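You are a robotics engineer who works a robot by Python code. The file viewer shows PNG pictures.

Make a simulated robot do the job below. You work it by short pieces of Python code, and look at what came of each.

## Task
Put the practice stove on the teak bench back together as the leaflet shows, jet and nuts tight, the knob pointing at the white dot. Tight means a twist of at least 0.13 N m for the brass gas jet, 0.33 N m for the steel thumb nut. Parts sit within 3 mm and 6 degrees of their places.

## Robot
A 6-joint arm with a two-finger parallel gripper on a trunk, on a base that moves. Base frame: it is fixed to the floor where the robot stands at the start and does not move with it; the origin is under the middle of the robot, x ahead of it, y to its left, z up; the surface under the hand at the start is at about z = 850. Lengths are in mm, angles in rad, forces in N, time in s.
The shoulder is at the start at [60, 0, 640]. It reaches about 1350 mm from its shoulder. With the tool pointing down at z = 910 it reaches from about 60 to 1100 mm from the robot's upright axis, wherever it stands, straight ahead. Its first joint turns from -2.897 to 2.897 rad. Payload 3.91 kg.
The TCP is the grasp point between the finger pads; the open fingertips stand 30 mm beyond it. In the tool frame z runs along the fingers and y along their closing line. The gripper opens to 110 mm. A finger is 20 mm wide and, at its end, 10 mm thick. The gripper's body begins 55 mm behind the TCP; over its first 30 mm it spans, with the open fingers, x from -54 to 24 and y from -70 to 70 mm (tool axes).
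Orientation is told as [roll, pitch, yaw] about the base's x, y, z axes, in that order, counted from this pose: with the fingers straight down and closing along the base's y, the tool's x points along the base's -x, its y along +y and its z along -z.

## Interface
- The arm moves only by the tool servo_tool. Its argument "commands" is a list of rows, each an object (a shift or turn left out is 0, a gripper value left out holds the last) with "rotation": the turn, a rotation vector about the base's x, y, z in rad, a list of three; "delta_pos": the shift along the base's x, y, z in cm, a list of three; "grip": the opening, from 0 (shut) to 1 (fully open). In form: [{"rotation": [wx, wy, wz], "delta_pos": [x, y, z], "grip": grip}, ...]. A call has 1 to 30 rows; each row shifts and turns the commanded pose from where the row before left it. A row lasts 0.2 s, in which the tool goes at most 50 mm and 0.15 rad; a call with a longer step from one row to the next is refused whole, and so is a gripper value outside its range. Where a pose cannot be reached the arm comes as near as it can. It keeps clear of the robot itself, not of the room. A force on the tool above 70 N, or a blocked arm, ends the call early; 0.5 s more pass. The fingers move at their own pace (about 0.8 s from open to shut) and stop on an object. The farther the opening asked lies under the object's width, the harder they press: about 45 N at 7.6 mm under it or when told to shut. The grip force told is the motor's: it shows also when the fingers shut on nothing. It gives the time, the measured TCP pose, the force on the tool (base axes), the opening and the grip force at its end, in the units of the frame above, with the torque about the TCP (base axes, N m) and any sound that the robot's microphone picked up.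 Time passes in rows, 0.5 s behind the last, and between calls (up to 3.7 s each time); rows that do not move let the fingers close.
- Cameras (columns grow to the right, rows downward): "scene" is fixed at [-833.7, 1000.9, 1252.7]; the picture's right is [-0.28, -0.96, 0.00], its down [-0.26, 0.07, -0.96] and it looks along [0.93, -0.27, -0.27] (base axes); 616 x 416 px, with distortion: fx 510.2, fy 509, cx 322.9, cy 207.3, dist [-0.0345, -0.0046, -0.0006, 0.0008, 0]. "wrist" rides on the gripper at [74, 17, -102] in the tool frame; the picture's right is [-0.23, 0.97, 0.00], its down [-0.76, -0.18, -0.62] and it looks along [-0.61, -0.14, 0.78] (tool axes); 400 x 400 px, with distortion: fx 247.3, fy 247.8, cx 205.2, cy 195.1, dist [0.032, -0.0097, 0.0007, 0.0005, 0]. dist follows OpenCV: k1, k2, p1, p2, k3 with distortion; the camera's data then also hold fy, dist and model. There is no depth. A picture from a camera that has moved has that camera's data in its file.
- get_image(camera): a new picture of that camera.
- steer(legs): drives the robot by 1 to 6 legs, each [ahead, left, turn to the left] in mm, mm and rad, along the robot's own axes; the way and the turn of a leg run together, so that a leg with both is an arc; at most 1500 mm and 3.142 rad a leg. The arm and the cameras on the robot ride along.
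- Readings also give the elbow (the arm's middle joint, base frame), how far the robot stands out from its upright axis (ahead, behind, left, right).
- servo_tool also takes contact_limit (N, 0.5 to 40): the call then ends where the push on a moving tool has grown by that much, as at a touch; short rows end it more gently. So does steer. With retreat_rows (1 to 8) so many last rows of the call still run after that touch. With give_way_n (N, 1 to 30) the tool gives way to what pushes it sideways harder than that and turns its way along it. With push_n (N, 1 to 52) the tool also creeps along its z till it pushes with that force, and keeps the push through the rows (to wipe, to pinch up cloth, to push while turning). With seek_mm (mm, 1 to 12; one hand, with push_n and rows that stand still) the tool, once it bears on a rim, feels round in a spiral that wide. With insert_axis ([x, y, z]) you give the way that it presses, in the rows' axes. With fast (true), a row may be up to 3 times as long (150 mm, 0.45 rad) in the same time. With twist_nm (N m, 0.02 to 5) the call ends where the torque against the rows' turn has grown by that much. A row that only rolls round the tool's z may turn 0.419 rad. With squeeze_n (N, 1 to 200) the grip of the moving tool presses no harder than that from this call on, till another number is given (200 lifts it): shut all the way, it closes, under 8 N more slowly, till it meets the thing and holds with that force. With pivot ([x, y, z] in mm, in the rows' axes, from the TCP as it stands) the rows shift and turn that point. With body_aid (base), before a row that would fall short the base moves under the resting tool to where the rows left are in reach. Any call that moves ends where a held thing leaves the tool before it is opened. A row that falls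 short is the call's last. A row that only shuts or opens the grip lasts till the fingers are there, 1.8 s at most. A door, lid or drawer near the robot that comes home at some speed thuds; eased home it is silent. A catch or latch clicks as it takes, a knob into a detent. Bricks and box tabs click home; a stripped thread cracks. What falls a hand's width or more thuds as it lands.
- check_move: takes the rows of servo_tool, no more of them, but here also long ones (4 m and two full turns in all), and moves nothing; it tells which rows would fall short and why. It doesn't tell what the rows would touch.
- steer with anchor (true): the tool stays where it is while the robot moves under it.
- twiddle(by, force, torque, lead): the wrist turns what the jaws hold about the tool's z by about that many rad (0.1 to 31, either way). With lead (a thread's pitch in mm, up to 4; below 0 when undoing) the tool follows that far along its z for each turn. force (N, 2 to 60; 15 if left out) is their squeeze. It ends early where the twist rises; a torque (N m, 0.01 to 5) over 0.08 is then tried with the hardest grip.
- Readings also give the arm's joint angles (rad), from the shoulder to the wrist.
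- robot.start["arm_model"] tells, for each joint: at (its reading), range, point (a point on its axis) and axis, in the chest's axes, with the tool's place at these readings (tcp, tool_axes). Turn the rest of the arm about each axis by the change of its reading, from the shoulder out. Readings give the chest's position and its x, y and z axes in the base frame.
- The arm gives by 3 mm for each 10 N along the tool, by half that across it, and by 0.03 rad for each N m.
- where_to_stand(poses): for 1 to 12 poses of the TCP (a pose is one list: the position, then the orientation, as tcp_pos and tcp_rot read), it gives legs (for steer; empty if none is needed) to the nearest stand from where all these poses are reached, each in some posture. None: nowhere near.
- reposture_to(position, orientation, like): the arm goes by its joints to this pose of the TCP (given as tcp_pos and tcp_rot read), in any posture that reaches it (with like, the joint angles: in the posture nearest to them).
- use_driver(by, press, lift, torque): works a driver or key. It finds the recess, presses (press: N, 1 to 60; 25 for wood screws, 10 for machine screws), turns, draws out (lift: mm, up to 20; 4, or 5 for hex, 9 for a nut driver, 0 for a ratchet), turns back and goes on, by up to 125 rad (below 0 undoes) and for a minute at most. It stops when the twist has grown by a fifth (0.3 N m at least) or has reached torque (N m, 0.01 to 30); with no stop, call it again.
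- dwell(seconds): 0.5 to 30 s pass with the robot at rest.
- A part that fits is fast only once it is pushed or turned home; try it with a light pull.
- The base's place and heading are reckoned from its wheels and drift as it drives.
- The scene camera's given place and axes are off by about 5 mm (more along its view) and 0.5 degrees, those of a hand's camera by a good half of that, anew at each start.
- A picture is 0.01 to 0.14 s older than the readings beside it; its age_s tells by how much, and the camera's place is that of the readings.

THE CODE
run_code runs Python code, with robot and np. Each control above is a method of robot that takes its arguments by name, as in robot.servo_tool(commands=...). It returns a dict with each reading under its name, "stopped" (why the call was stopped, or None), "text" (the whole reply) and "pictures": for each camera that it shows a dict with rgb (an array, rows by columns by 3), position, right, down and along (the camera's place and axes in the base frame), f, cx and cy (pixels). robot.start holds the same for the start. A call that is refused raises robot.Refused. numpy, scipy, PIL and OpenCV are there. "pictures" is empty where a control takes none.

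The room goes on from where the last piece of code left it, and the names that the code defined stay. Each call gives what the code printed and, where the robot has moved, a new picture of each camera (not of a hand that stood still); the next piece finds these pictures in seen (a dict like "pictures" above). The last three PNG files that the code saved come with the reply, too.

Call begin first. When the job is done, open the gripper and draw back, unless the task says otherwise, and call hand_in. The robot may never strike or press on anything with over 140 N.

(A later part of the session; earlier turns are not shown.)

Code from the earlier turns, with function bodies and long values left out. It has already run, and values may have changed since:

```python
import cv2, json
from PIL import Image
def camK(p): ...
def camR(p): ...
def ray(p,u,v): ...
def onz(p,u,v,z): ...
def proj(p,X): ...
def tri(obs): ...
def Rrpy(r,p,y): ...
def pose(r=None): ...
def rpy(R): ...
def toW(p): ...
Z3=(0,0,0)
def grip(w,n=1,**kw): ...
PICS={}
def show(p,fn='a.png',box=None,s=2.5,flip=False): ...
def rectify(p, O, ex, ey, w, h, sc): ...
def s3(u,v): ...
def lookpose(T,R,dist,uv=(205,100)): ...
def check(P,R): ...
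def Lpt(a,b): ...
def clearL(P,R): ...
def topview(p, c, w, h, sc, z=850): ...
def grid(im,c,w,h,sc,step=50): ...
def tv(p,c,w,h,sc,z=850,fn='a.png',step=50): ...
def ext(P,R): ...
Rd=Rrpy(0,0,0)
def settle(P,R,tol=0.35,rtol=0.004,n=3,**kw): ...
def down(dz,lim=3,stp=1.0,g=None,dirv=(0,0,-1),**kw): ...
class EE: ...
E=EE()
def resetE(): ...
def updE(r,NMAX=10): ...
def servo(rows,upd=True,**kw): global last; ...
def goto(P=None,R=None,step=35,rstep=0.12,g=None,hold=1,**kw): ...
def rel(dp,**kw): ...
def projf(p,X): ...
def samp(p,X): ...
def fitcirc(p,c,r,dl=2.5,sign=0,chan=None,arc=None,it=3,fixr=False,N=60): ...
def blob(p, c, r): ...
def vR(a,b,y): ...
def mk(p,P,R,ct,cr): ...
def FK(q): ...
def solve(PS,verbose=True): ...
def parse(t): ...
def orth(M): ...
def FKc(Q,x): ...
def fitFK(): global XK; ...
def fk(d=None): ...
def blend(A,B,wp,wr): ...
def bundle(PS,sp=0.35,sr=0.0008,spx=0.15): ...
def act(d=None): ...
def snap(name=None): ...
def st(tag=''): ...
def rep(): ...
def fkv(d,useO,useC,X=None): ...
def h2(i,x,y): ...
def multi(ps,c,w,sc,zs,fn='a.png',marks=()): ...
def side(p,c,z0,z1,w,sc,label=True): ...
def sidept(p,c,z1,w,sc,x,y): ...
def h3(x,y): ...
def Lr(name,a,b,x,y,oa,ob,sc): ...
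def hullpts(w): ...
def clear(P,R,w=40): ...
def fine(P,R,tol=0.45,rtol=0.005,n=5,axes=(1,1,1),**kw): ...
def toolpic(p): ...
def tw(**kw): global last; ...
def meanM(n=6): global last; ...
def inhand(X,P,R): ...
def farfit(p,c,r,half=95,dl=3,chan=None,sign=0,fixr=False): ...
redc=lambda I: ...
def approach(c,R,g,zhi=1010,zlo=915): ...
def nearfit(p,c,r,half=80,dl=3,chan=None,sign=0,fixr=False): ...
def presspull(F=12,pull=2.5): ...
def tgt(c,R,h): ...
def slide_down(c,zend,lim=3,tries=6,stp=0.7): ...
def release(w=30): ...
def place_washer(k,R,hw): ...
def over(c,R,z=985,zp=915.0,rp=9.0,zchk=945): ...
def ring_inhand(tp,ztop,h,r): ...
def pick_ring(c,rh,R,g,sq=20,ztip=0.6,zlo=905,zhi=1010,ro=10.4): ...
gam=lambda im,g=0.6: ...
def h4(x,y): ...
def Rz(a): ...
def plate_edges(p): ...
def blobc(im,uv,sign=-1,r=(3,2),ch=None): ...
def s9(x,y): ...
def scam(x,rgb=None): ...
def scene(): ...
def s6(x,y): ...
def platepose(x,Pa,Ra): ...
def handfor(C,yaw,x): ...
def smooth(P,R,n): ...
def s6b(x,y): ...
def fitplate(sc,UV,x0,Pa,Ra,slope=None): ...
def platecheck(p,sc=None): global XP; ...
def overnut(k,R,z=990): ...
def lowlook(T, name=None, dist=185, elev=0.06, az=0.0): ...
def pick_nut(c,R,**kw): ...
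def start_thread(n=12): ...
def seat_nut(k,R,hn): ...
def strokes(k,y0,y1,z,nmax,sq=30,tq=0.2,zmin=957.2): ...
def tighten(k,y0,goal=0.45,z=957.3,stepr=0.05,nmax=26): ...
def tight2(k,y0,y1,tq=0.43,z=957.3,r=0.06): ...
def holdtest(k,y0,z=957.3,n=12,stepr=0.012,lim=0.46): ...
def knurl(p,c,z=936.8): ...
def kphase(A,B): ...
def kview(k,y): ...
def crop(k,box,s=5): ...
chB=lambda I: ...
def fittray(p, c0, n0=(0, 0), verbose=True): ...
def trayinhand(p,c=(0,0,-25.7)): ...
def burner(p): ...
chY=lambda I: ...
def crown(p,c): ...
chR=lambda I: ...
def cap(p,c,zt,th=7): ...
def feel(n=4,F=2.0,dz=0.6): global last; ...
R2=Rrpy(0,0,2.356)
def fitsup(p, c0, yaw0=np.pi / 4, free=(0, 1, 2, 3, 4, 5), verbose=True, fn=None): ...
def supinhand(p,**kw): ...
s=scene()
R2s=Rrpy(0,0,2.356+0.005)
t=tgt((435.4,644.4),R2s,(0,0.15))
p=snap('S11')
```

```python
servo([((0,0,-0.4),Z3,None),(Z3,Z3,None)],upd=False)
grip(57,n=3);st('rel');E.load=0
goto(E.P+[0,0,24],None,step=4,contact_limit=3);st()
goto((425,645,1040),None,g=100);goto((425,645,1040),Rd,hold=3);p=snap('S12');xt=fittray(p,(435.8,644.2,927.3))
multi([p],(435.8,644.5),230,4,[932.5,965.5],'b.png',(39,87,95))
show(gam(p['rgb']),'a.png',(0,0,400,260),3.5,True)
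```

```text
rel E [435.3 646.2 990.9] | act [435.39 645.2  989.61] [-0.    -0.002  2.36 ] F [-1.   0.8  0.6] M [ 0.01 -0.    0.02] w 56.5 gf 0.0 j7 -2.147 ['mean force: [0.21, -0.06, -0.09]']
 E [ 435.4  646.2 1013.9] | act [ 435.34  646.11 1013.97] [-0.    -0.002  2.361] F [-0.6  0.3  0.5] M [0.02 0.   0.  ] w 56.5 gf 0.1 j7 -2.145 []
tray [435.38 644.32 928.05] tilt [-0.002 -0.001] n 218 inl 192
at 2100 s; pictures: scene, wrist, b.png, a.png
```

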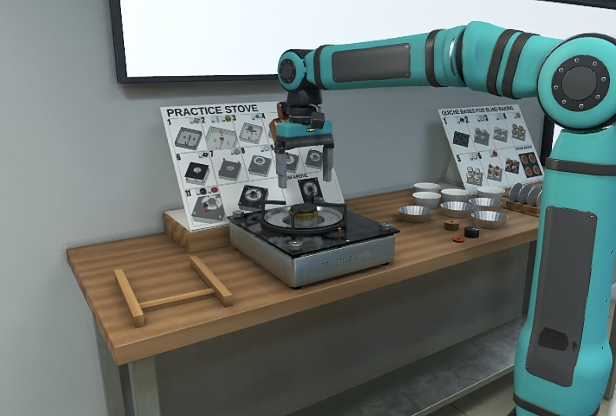

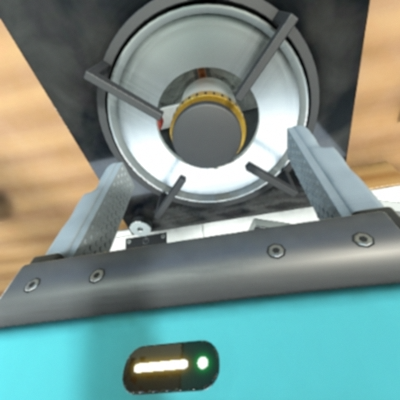

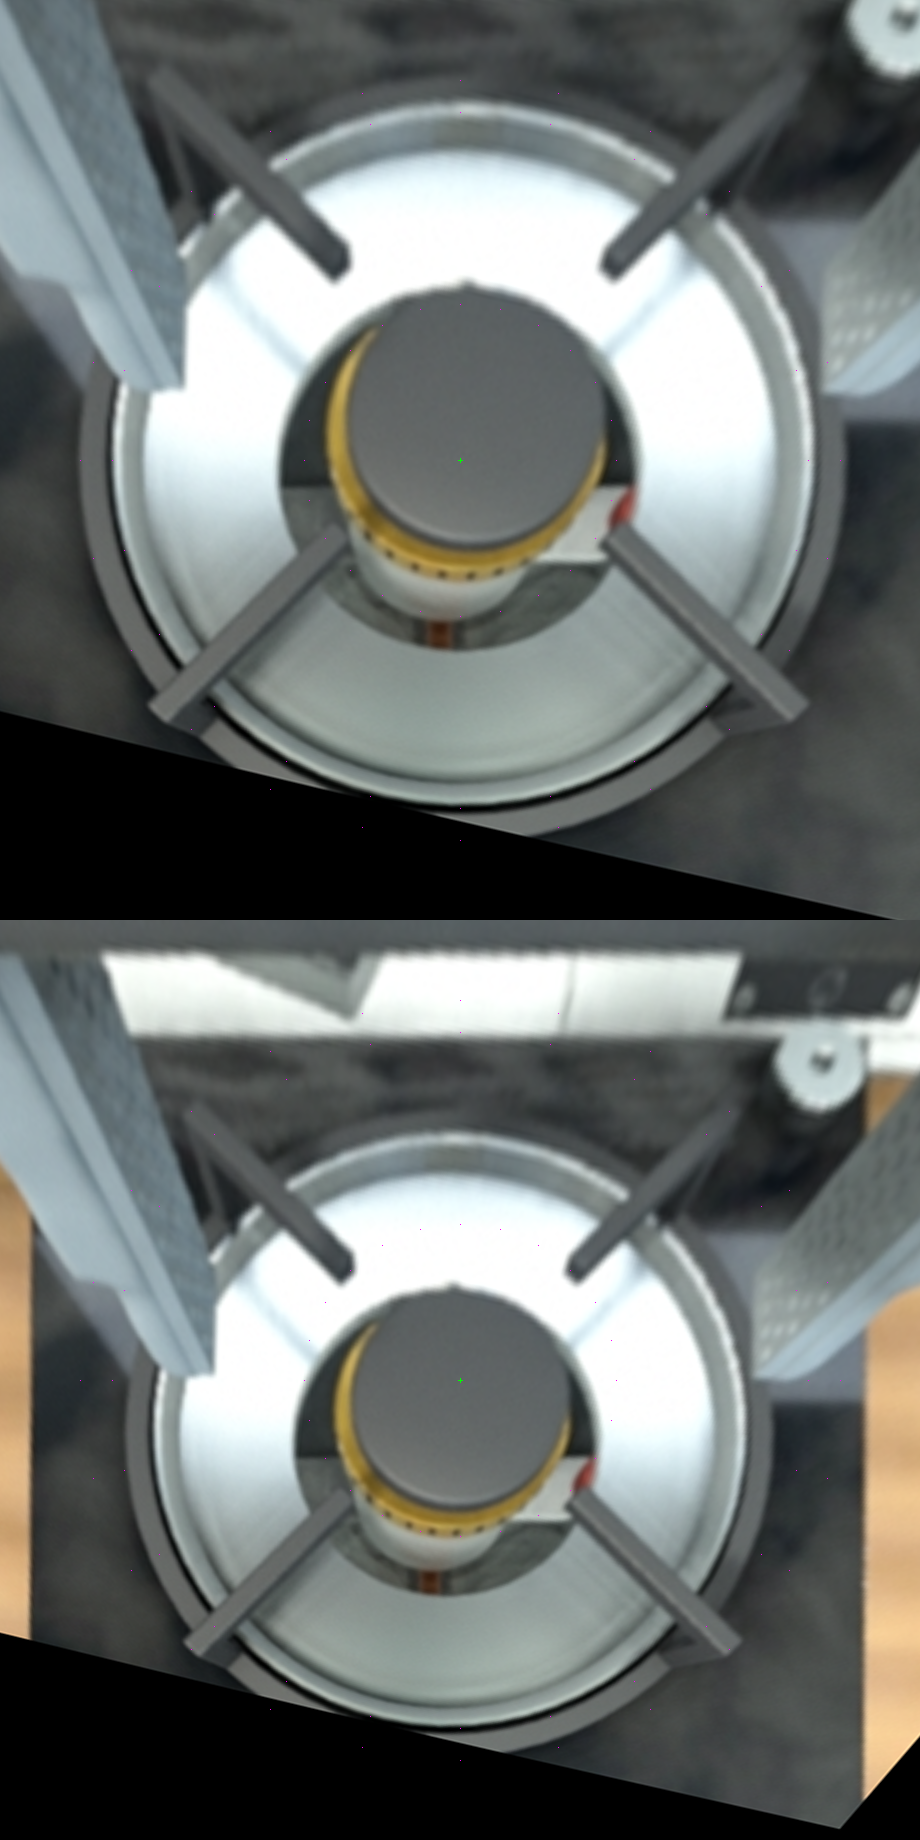

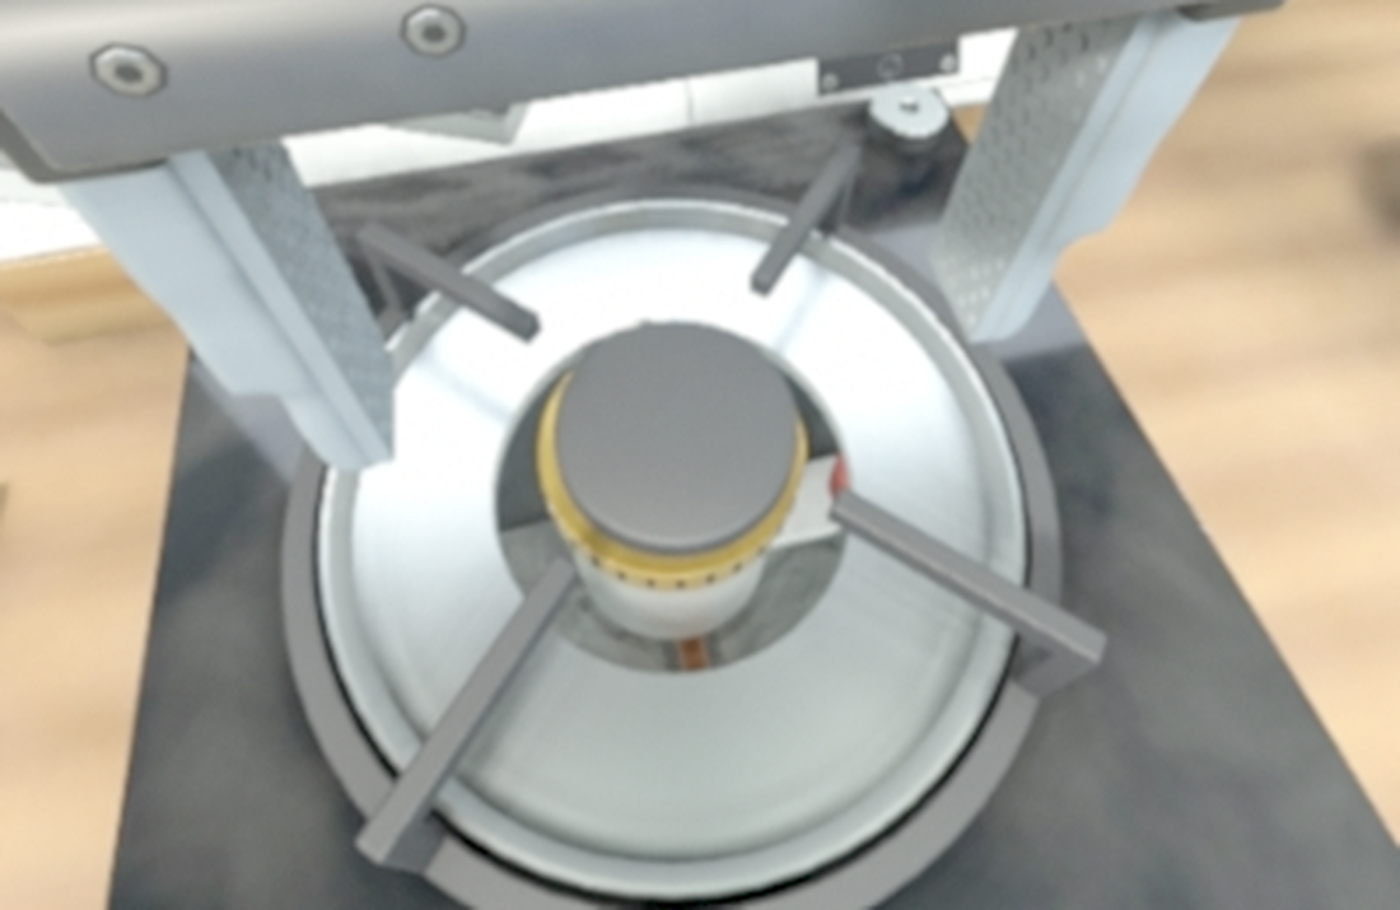

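```python
goto((300,645,1030),Rd,g=60);goto((300,645,985),Rd,step=15,hold=3);p=snap('SP1');st()
goto((300,645,1000),Rd);goto((300,645,1000),Rrpy(0,0,1.3));goto((300,645,985),None,hold=3);p2=snap('SP2');st()
goto((300,645,1000),None);goto((300,645,1000),Rd);goto((300,645,1000),Rrpy(0,0,-1.3));goto((300,645,985),None,hold=3);p3=snap('SP3');st()
Image.fromarray(np.hstack([gam(cv2.resize(q['rgb'][70:190,150:260][::-1,::-1],None,fx=6,fy=6,interpolation=cv2.INTER_CUBIC)) for q in(p,p2,p3)])).save('a.png')
multi([p,p2,p3],(299.7,644.9),24,25,[942],'b.png',(3,))
multi([p,p2,p3],(286,644.9),50,12,[924.5],'c.png',())
```

```text
E [300.  645.1 985.1] | act [300.06 645.08 984.79] [-0.003  0.007 -0.   ] F [-0.5  0.1  0.8] M [ 0.02 -0.02  0.03] w 59.8 gf 0.0 j7 0.283 ['mean force: [0.55, 0.17, -0.39]']
 E [300.  644.9 984.8] | act [300.45 643.49 983.73] [0.003 0.003 1.302] F [-0.2 -0.  -0.4] M [ 0.01  0.02 -0.02] w 59.8 gf 0.0 j7 -1.021 ['mean force: [0.48, 0.18, 0.0]']
 E [300.  644.9 985. ] | act [299.99 643.45 985.11] [-0.006  0.003 -1.298] F [-0.4 -0.7  0. ] M [ 0.02  0.02 -0.01] w 59.8 gf 0.1 j7 1.576 ['mean force: [-0.09, -0.28, -0.27]']
at 2114 s; pictures: scene, wrist, a.png, b.png, c.png
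```

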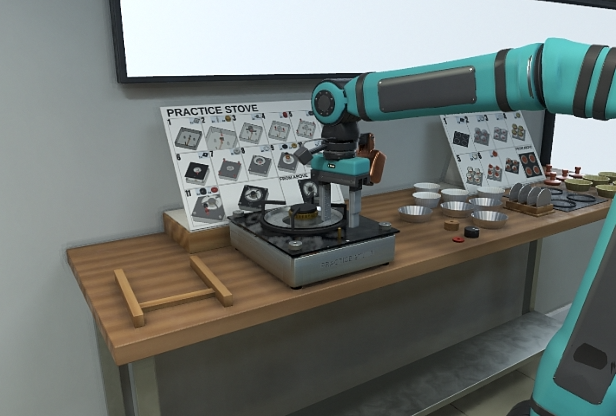

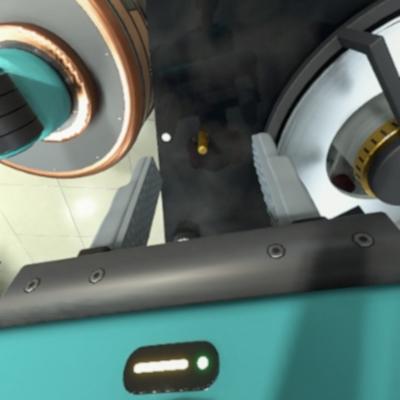

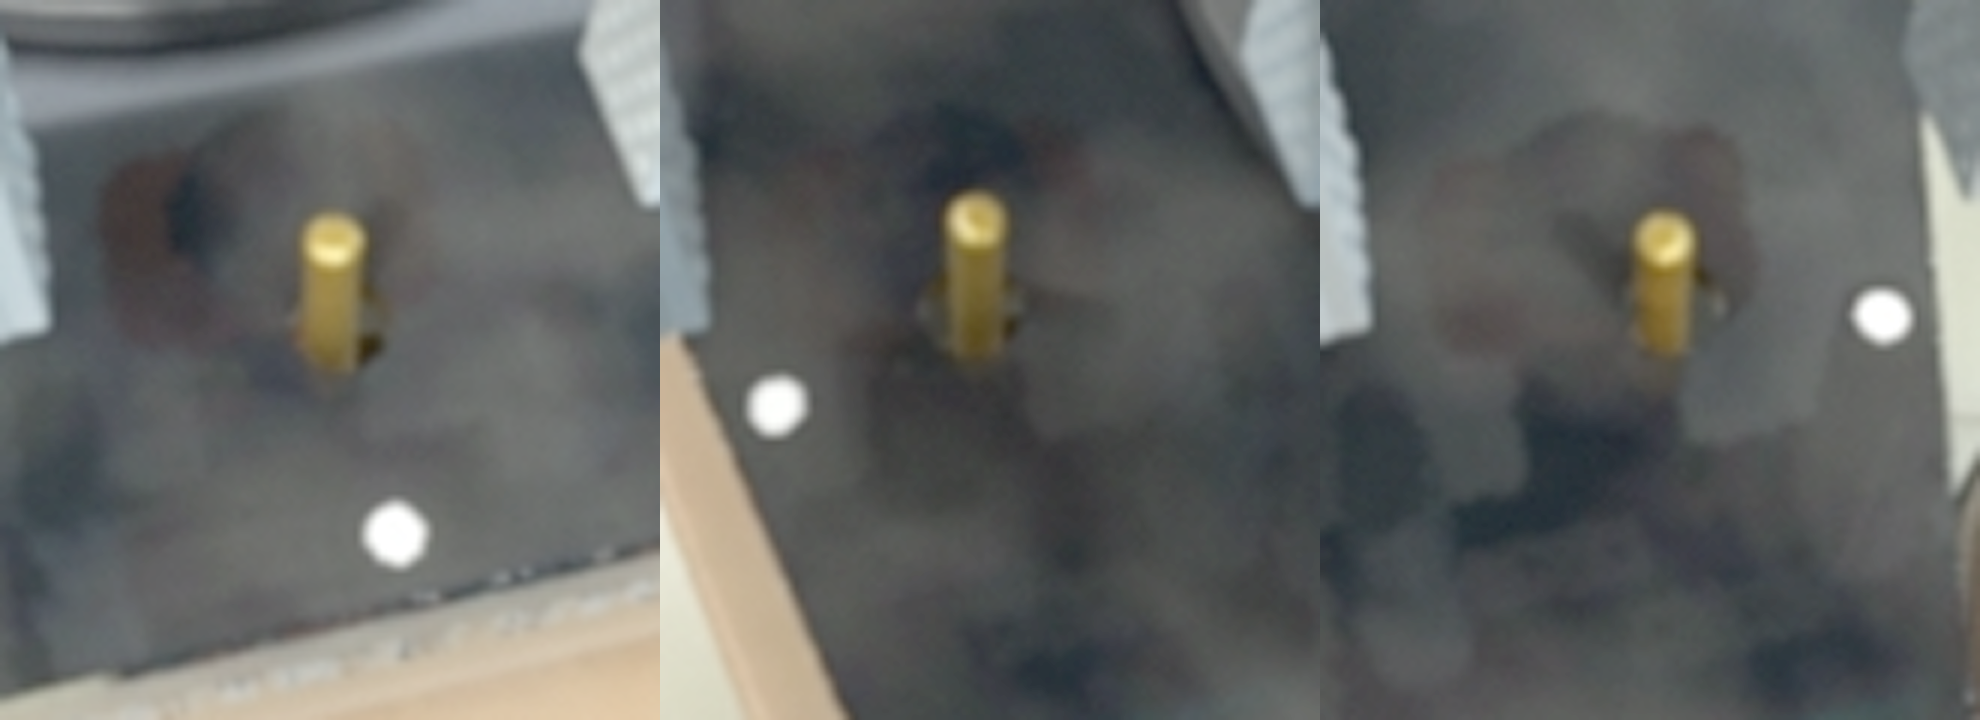

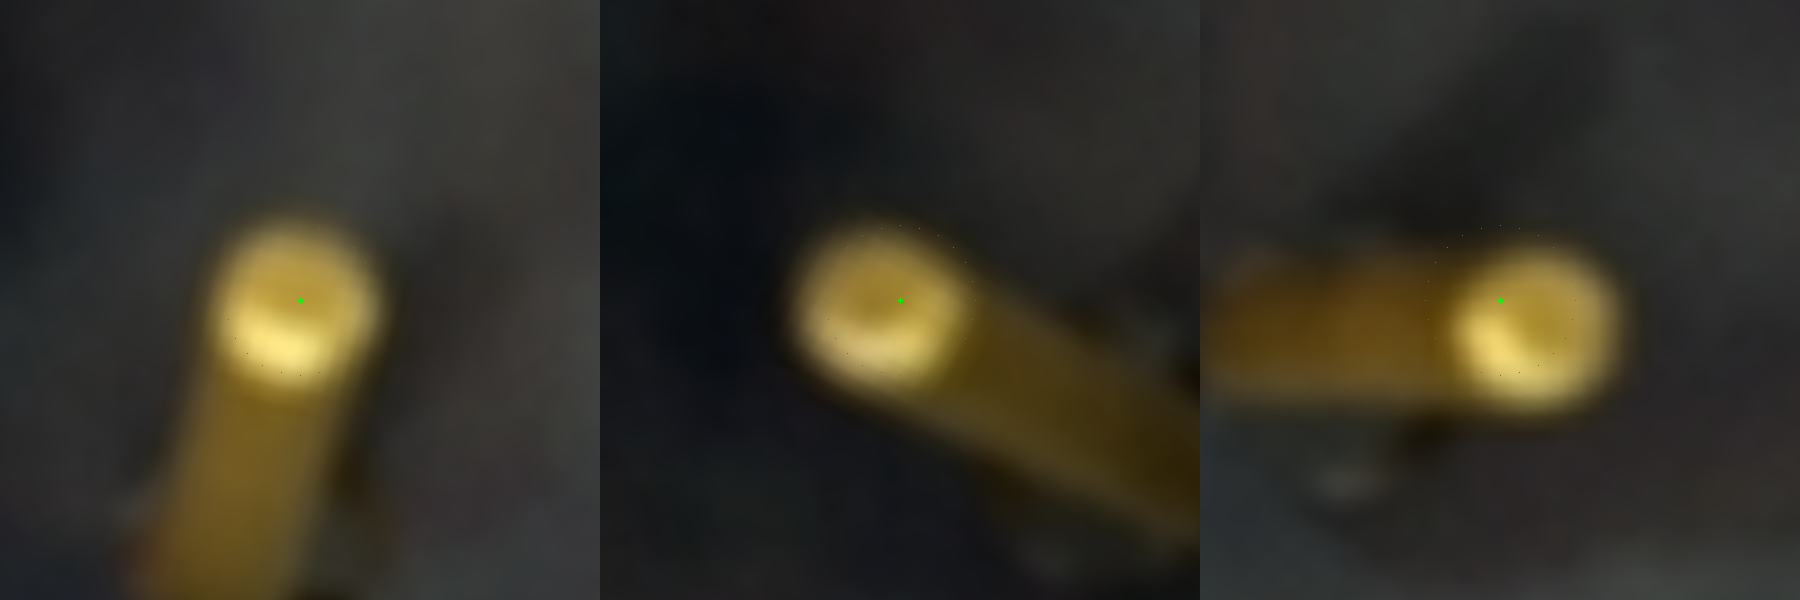

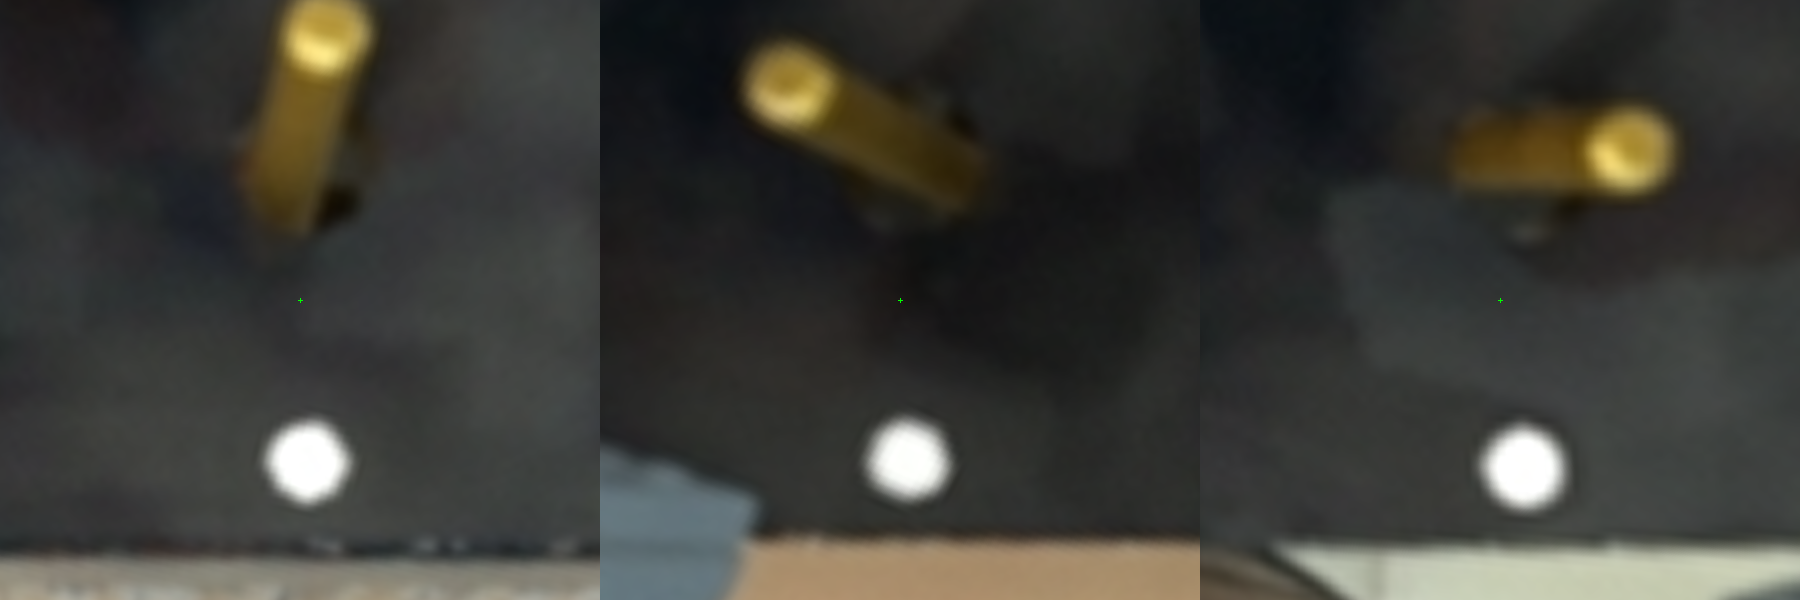

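```python
sps=[PICS[k] for k in('SP1','SP2','SP3')]
for z in(942,943,944):
    print(z,[farfit(q,(299.2,644.8,z),3.0,half=100,dl=2,chan=lambda I:I[...,0]*1.0,sign=-1,fixr=True)['c'][:2].round(2) for q in sps])
print('dot',[fitcirc(q,(272.5,644,924.7),3.2,dl=2,sign=-1)['c'][:2].round(2) for q in sps])
goto((300,645,1020),None);goto((300,600,1020),Rd);goto((295,272,1010),Rd,g=90);goto((295,272,950),Rd,hold=3);p=snap('KN1');st()
show(gam(p['rgb']),'a.png',(100,40,320,260),4.5,True)
tv(p,(305,270),130,130,7,z=872,fn='b.png',step=10)
```

```text
942 [array([299.49, 645.07]), array([299.37, 645.85]), array([298.58, 643.42])]
943 [array([298.95, 645.2 ]), array([299.1 , 645.34]), array([298.6 , 643.98])]
944 [array([298.41, 645.34]), array([298.83, 644.83]), array([298.59, 644.55])]
dot [array([272.48, 644.31]), array([272.69, 644.12]), array([272.02, 643.  ])]
 E [295.1 272.2 949.8] | act [296.34 273.5  947.93] [-0.003  0.003  0.005] F [0.4 0.2 0.1] M [0.   0.03 0.  ] w 90.1 gf 0.0 j7 -0.574 ['mean force: [0.71, 0.01, -0.79]']
at 2122 s; pictures: scene, wrist, a.png, b.png
```

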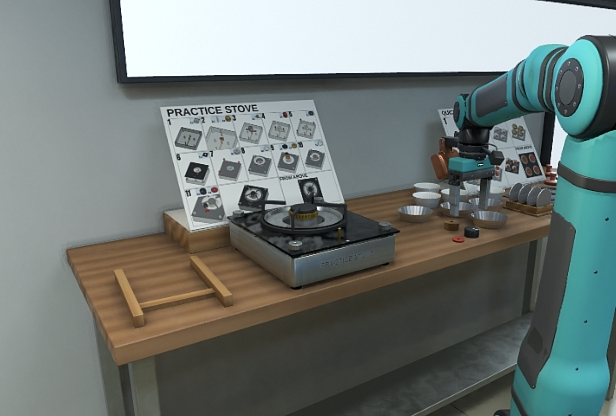

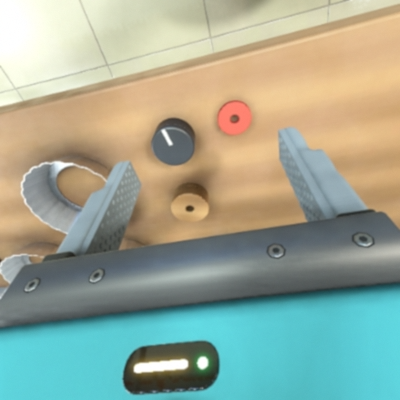

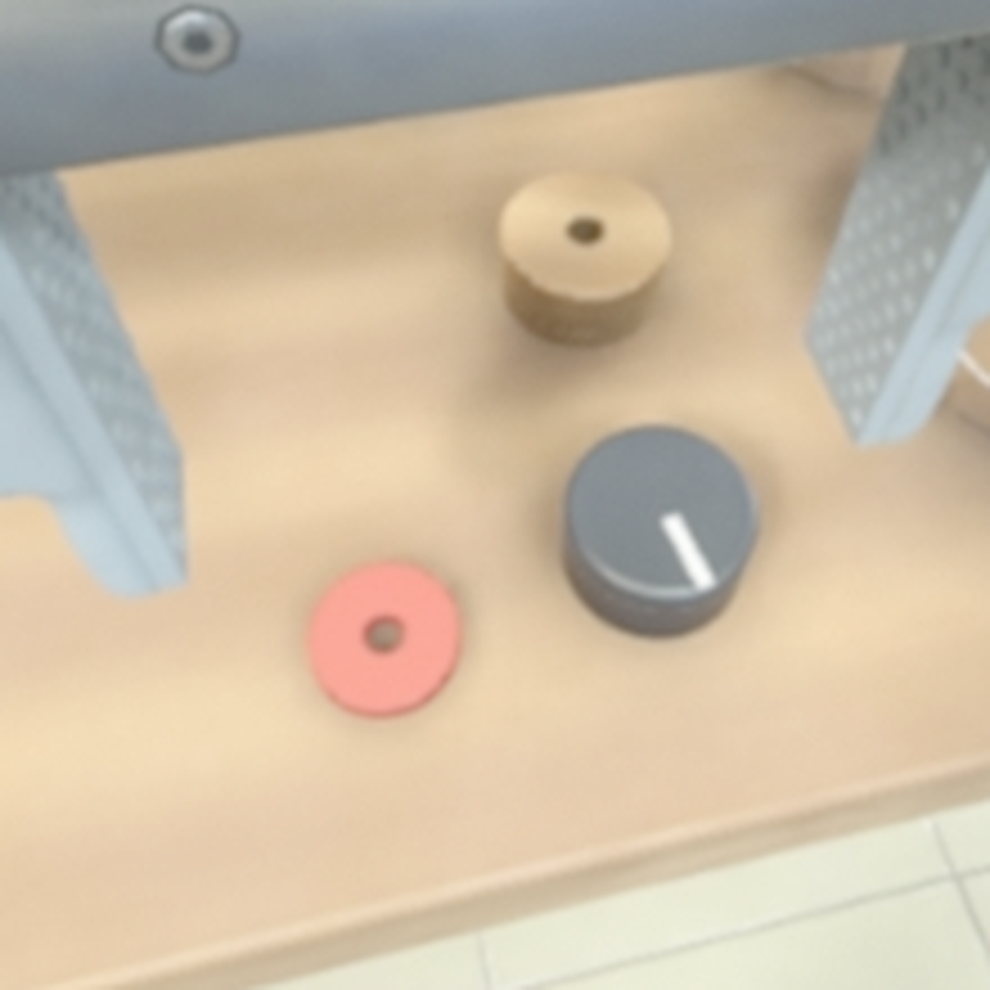

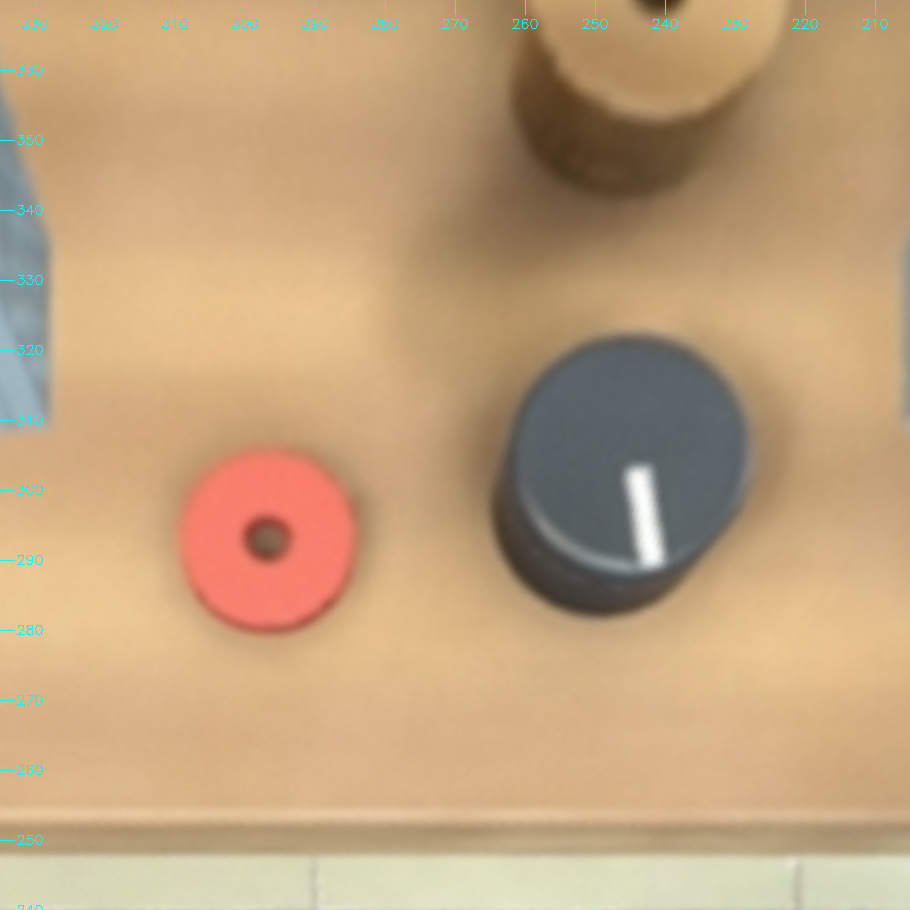

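```python
SP=np.array([298.7,644.9])
f=fitcirc(p,(300.2,297.7,854),14,dl=3,chan=lambda I:I[...,0]-I[...,1],sign=-1);print(f['c'],f['r'],f['inl'])
hw=pick_ring(f['c'],3.6,Rd,37,sq=15,ztip=0.5,zlo=905,zhi=945,ro=f['r'])
p=snap('RW1');show(gam(p['rgb']),'a.png',(140,90,270,220),7,True)
```

```text
[300.068 297.166 854.   ] 14.06718946898153 0.9833333333333333
hole [300.24 297.66 854.  ] 3.65 1.0
touch E [299.4 297.8 879.6] | act [299.8  297.33 880.02] [-0.002 -0.004  0.005] F [0.4 0.7 0.5] M [0.   0.04 0.01] w 37.2 gf 0.1 j7 -0.531 ["stopped in row 17: the force on the tool changed by as much as was asked; the commanded pose now lies on the row's line, as far along as the tool got"]
grip E [299.7 298.1 879.8] | act [299.89 297.43 880.05] [ 0.001  0.    -0.003] F [-0.8  0.4  0.1] M [-0.02  0.05 -0.02] w 26.3 gf 12.8 j7 -0.522 ['mean force: [-0.1, -0.2, 0.21]']
far [  0.62   0.22 -26.03] 1.0 near [  1.23   0.08 -30.03] 1.0
in hand [  0.923   0.15  -26.032] w 26.3
at 2135 s; pictures: scene, wrist, h.png, a.png
```

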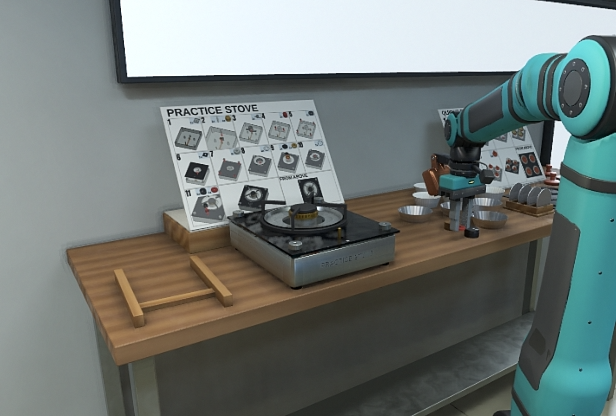

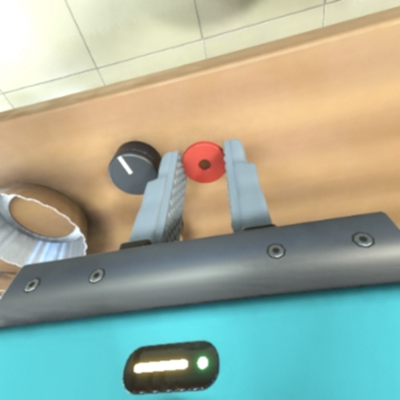

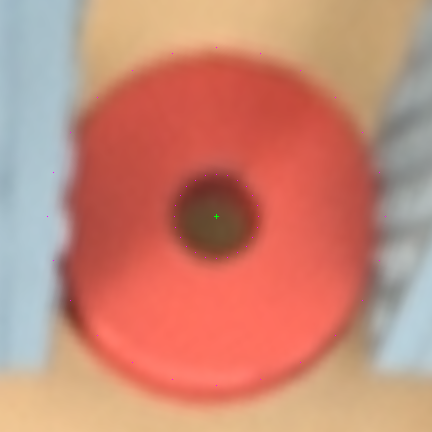

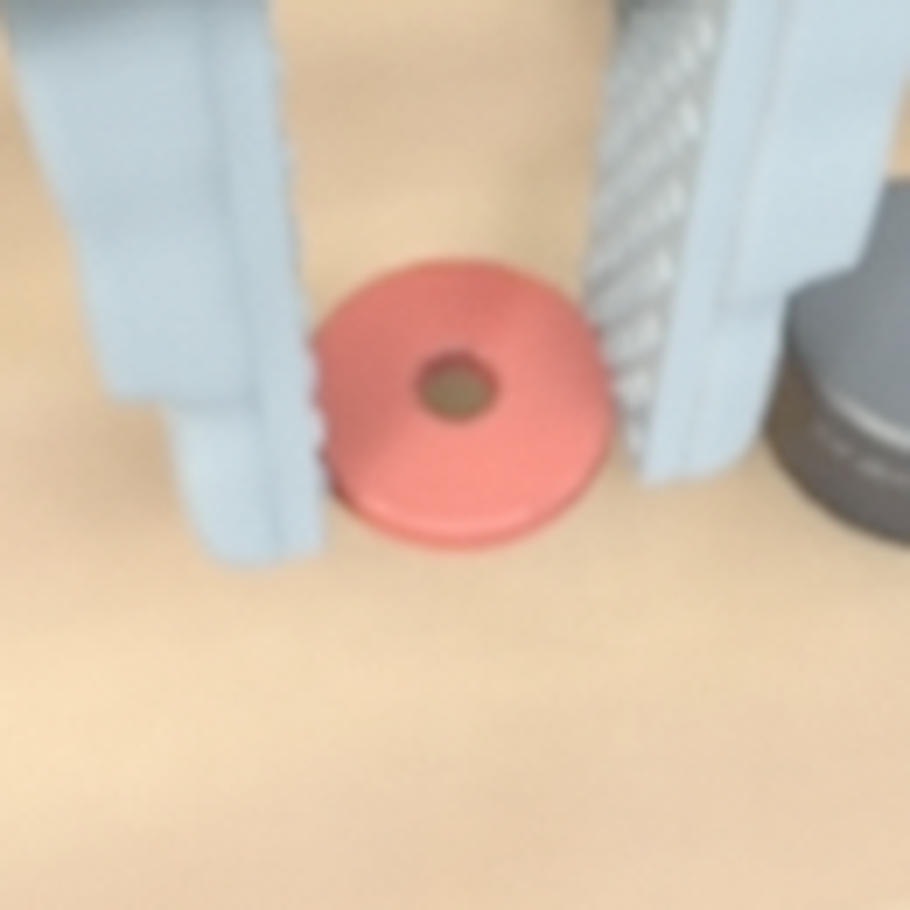

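```python
smooth((300,300,1010),Rd,10);smooth((298.7,645,1005),Rd,16);smooth((298.3,645,995),Rd,4);st()
p=snap('RW2');hw2=ring_inhand(toolpic(p),-26.03,4,14.05)
d_=fitcirc(p,(272.5,644.2,924.7),3.2,dl=2,sign=-1);print('dot',d_['c'])
show(gam(p['rgb']),'a.png',(140,80,270,210),7,True)
t=tgt(SP,Rd,hw2);print(t)
smooth((t[0],t[1],980),Rd,6);print(fine((t[0],t[1],977.5),Rd,axes=(1,1,0.3)));st()
p=snap('RW3');d_=fitcirc(p,(272.5,644.2,924.7),3.2,dl=2,sign=-1);print('dot',d_['c'])
down(8,lim=2,stp=0.5,upd=False);st('sd')
p=snap('RW4');show(gam(p['rgb']),'b.png',(140,80,270,210),7,True)
```

```text
E [298.3 645.1 995.2] | act [297.85 644.94 995.4 ] [ 0.001  0.001 -0.003] F [ 0.4  0.1 -0.5] M [-0.02  0.01 -0.03] w 26.2 gf 12.6 j7 0.286 ['mean force: [-0.01, 0.09, -0.12]']
far [  1.     0.1  -26.03] 0.95 near [  0.95   0.28 -30.03] 0.86
dot [272.353 643.699 924.7  ]
[297.721 644.723]
[ 0.14 -0.19  1.27]
 E [297.2 644.9 978.2] | act [297.86 644.53 978.77] [-0.003 -0.003 -0.004] F [0.1 0.7 0.4] M [-0.02 -0.   -0.01] w 26.2 gf 12.1 j7 0.29 []
dot [272.795 643.927 924.7  ]
sd E [297.2 644.9 970.2] | act [297.66 643.83 970.09] [-0.003 -0.004 -0.004] F [-0.3 -0.6  0.8] M [-0.01  0.    0.03] w 26.2 gf 12.4 j7 0.29 []
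at 2151 s; pictures: scene, wrist, h.png, a.png, b.png
```

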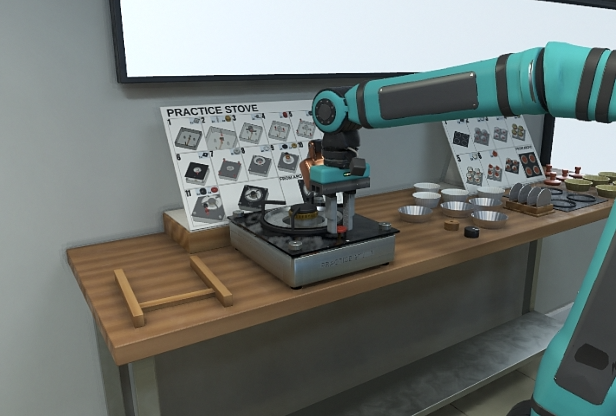

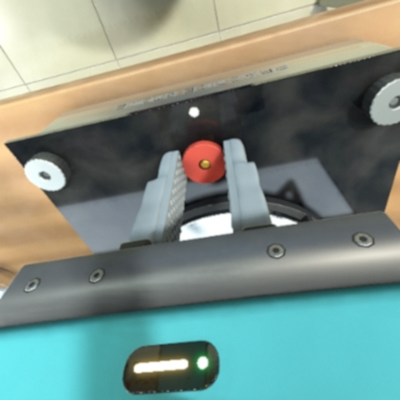

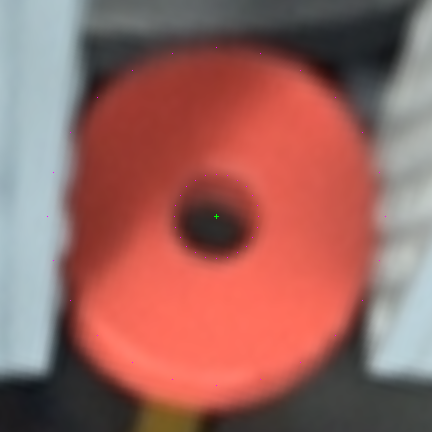

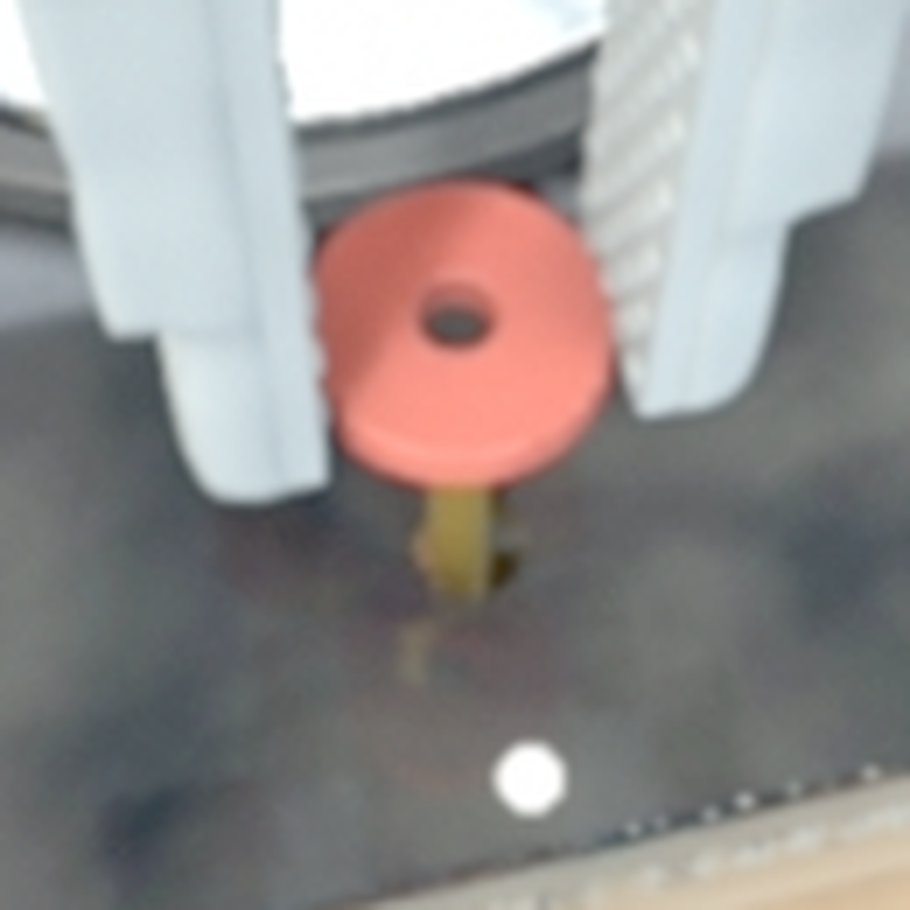

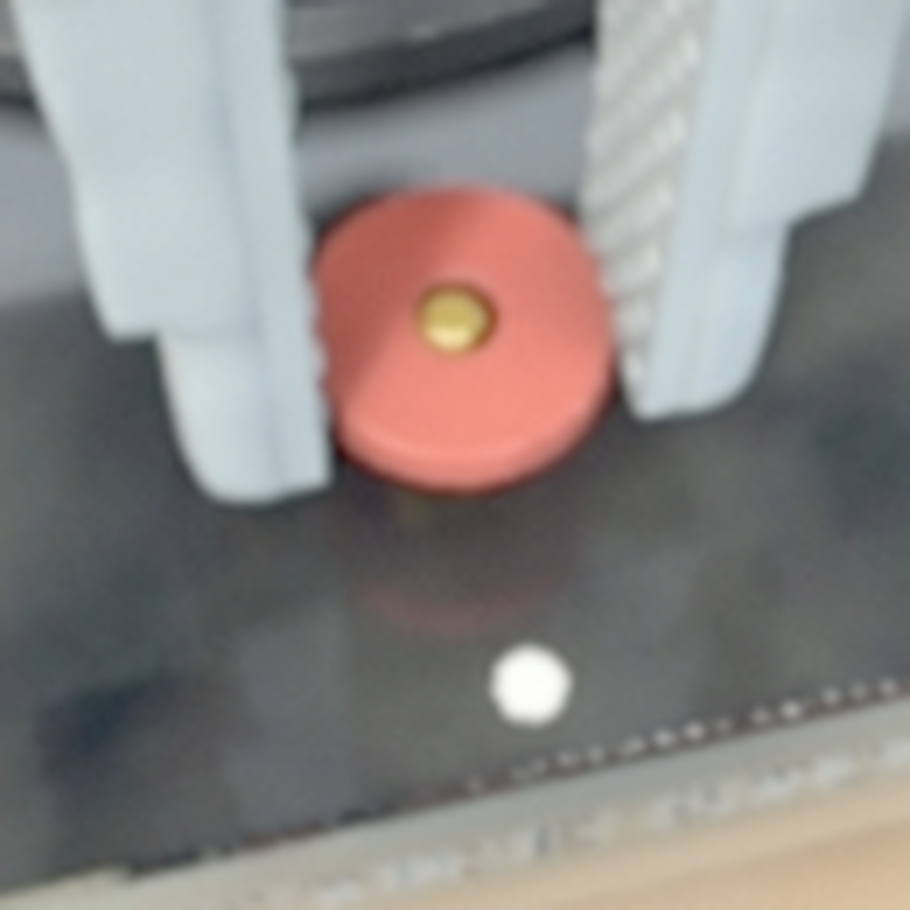

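```python
ok=slide_down((297.7,644.4),954.6,lim=3,tries=5);print(ok);st()
assert ok
release(38);st();p=snap('RW5')
f=farfit(p,(SP[0],SP[1],928.5),14.05,half=80,dl=2.5,chan=lambda I:I[...,0]-I[...,1],sign=-1,fixr=True);print('washer',f['c'],f['inl'])
print('spindle',farfit(p,(298.7,644.8,943.7),3.0,half=100,dl=1.5,chan=lambda I:I[...,1]*1.0,sign=-1,fixr=True)['c'])
show(gam(p['rgb']),'a.png',(140,80,270,210),7,True)
```

```text
sd E [297.2 645.3 955.7] | act [297.86 644.87 956.03] [-0.003 -0.004 -0.003] F [ 1.1 -0.4  0.4] M [ 0.03  0.01 -0.01] w 26.2 gf 12.7 j7 0.29 ["stopped in row 23: the force on the tool changed by as much as was asked; the commanded pose now lies on the row's line, as far along as the tool got"]
sd E [297.1 645.  957.4] | act [297.49 645.8  956.71] [-0.003 -0.004 -0.003] F [-0.1  0.3 -0.7] M [-0.02 -0.02 -0.02] w 26.2 gf 12.4 j7 0.291 ["stopped in row 3: the force on the tool changed by as much as was asked; the commanded pose now lies on the row's line, as far along as the tool got"]
sd E [297.2 644.  956.2] | act [297.71 644.28 956.23] [ 0.    -0.003 -0.003] F [-1.4  3.2 -0.4] M [0.09 0.01 0.01] w 26.2 gf 12.5 j7 0.286 ["stopped in row 5: the force on the tool changed by as much as was asked; the commanded pose now lies on the row's line, as far along as the tool got"]
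sd E [297.2 644.  956.2] | act [297.93 643.65 956.23] [-0.001 -0.003 -0.004] F [-1.6  2.5  0.3] M [0.09 0.03 0.  ] w 26.2 gf 12.1 j7 0.286 ["stopped in row 2: the force on the tool changed by as much as was asked; the commanded pose now lies on the row's line, as far along as the tool got"]
sd E [297.1 644.5 956.2] | act [297.07 643.95 956.09] [-0.002 -0.004 -0.006] F [2.  1.5 0.9] M [ 0.03  0.01 -0.01] w 26.2 gf 11.4 j7 0.29 ["stopped in row 4: the force on the tool changed by as much as was asked; the commanded pose now lies on the row's line, as far along as the tool got"]
False
 E [297.1 644.5 956.2] | act [297.07 643.95 956.09] [-0.002 -0.004 -0.006] F [2.  1.5 0.9] M [ 0.03  0.01 -0.01] w 26.2 gf 11.4 j7 0.29 ["stopped in row 4: the force on the tool changed by as much as was asked; the commanded pose now lies on the row's line, as far along as the tool got"]
Traceback (most recent call last):
  File "code178", line 2, in <module>
    assert ok
           ^^
AssertionError
at 2164 s; pictures: scene, wrist
```

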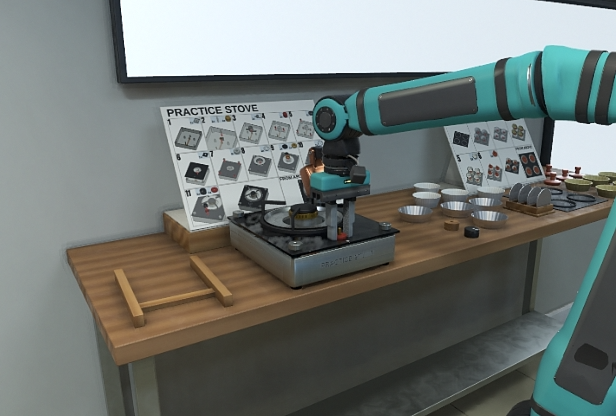

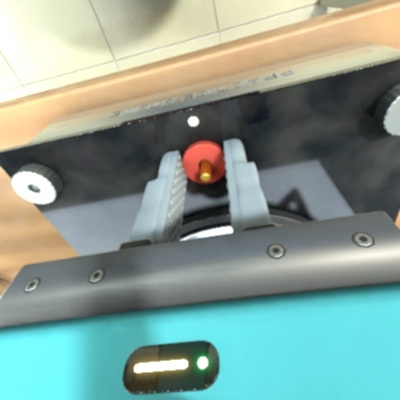

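```python
grip(38);st();rel((0,0,35),step=12);st();p=snap('RW5')
f=farfit(p,(SP[0],SP[1],928.5),14.05,half=80,dl=2.5,chan=lambda I:I[...,0]-I[...,1],sign=-1,fixr=True);print('washer',f['c'],f['inl'])
f=nearfit(p,(SP[0],SP[1],924.5),14.05,half=70,dl=2.5,chan=lambda I:I[...,0]-I[...,1],sign=-1,fixr=True);print('washer bottom',f['c'],f['inl'])
print('spindle',farfit(p,(298.7,644.8,943.7),3.0,half=100,dl=1.5,chan=lambda I:I[...,1]*1.0,sign=-1,fixr=True)['c'])
show(gam(p['rgb']),'a.png',(140,80,270,210),7,True)
s=scene();show(s,'c.png',(310,215,370,255),18)
```

```text
E [297.1 644.5 956.2] | act [296.76 642.76 956.67] [-0.008  0.001 -0.004] F [0.  1.  1.3] M [0.01 0.03 0.04] w 38.4 gf 0.2 j7 0.29 ['mean force: [0.61, 0.29, 0.39]']
 E [297.2 644.5 990.8] | act [297.69 643.85 990.26] [-0.01   0.001 -0.003] F [0.6 0.2 0. ] M [0.02 0.03 0.01] w 38.4 gf 0.1 j7 0.291 []
washer [300.242 643.938 928.5  ] 1.0
washer bottom [299.83  644.282 924.5  ] 1.0
spindle [298.668 644.818 943.7  ]
at 2166 s; pictures: scene, wrist, a.png, c.png
```

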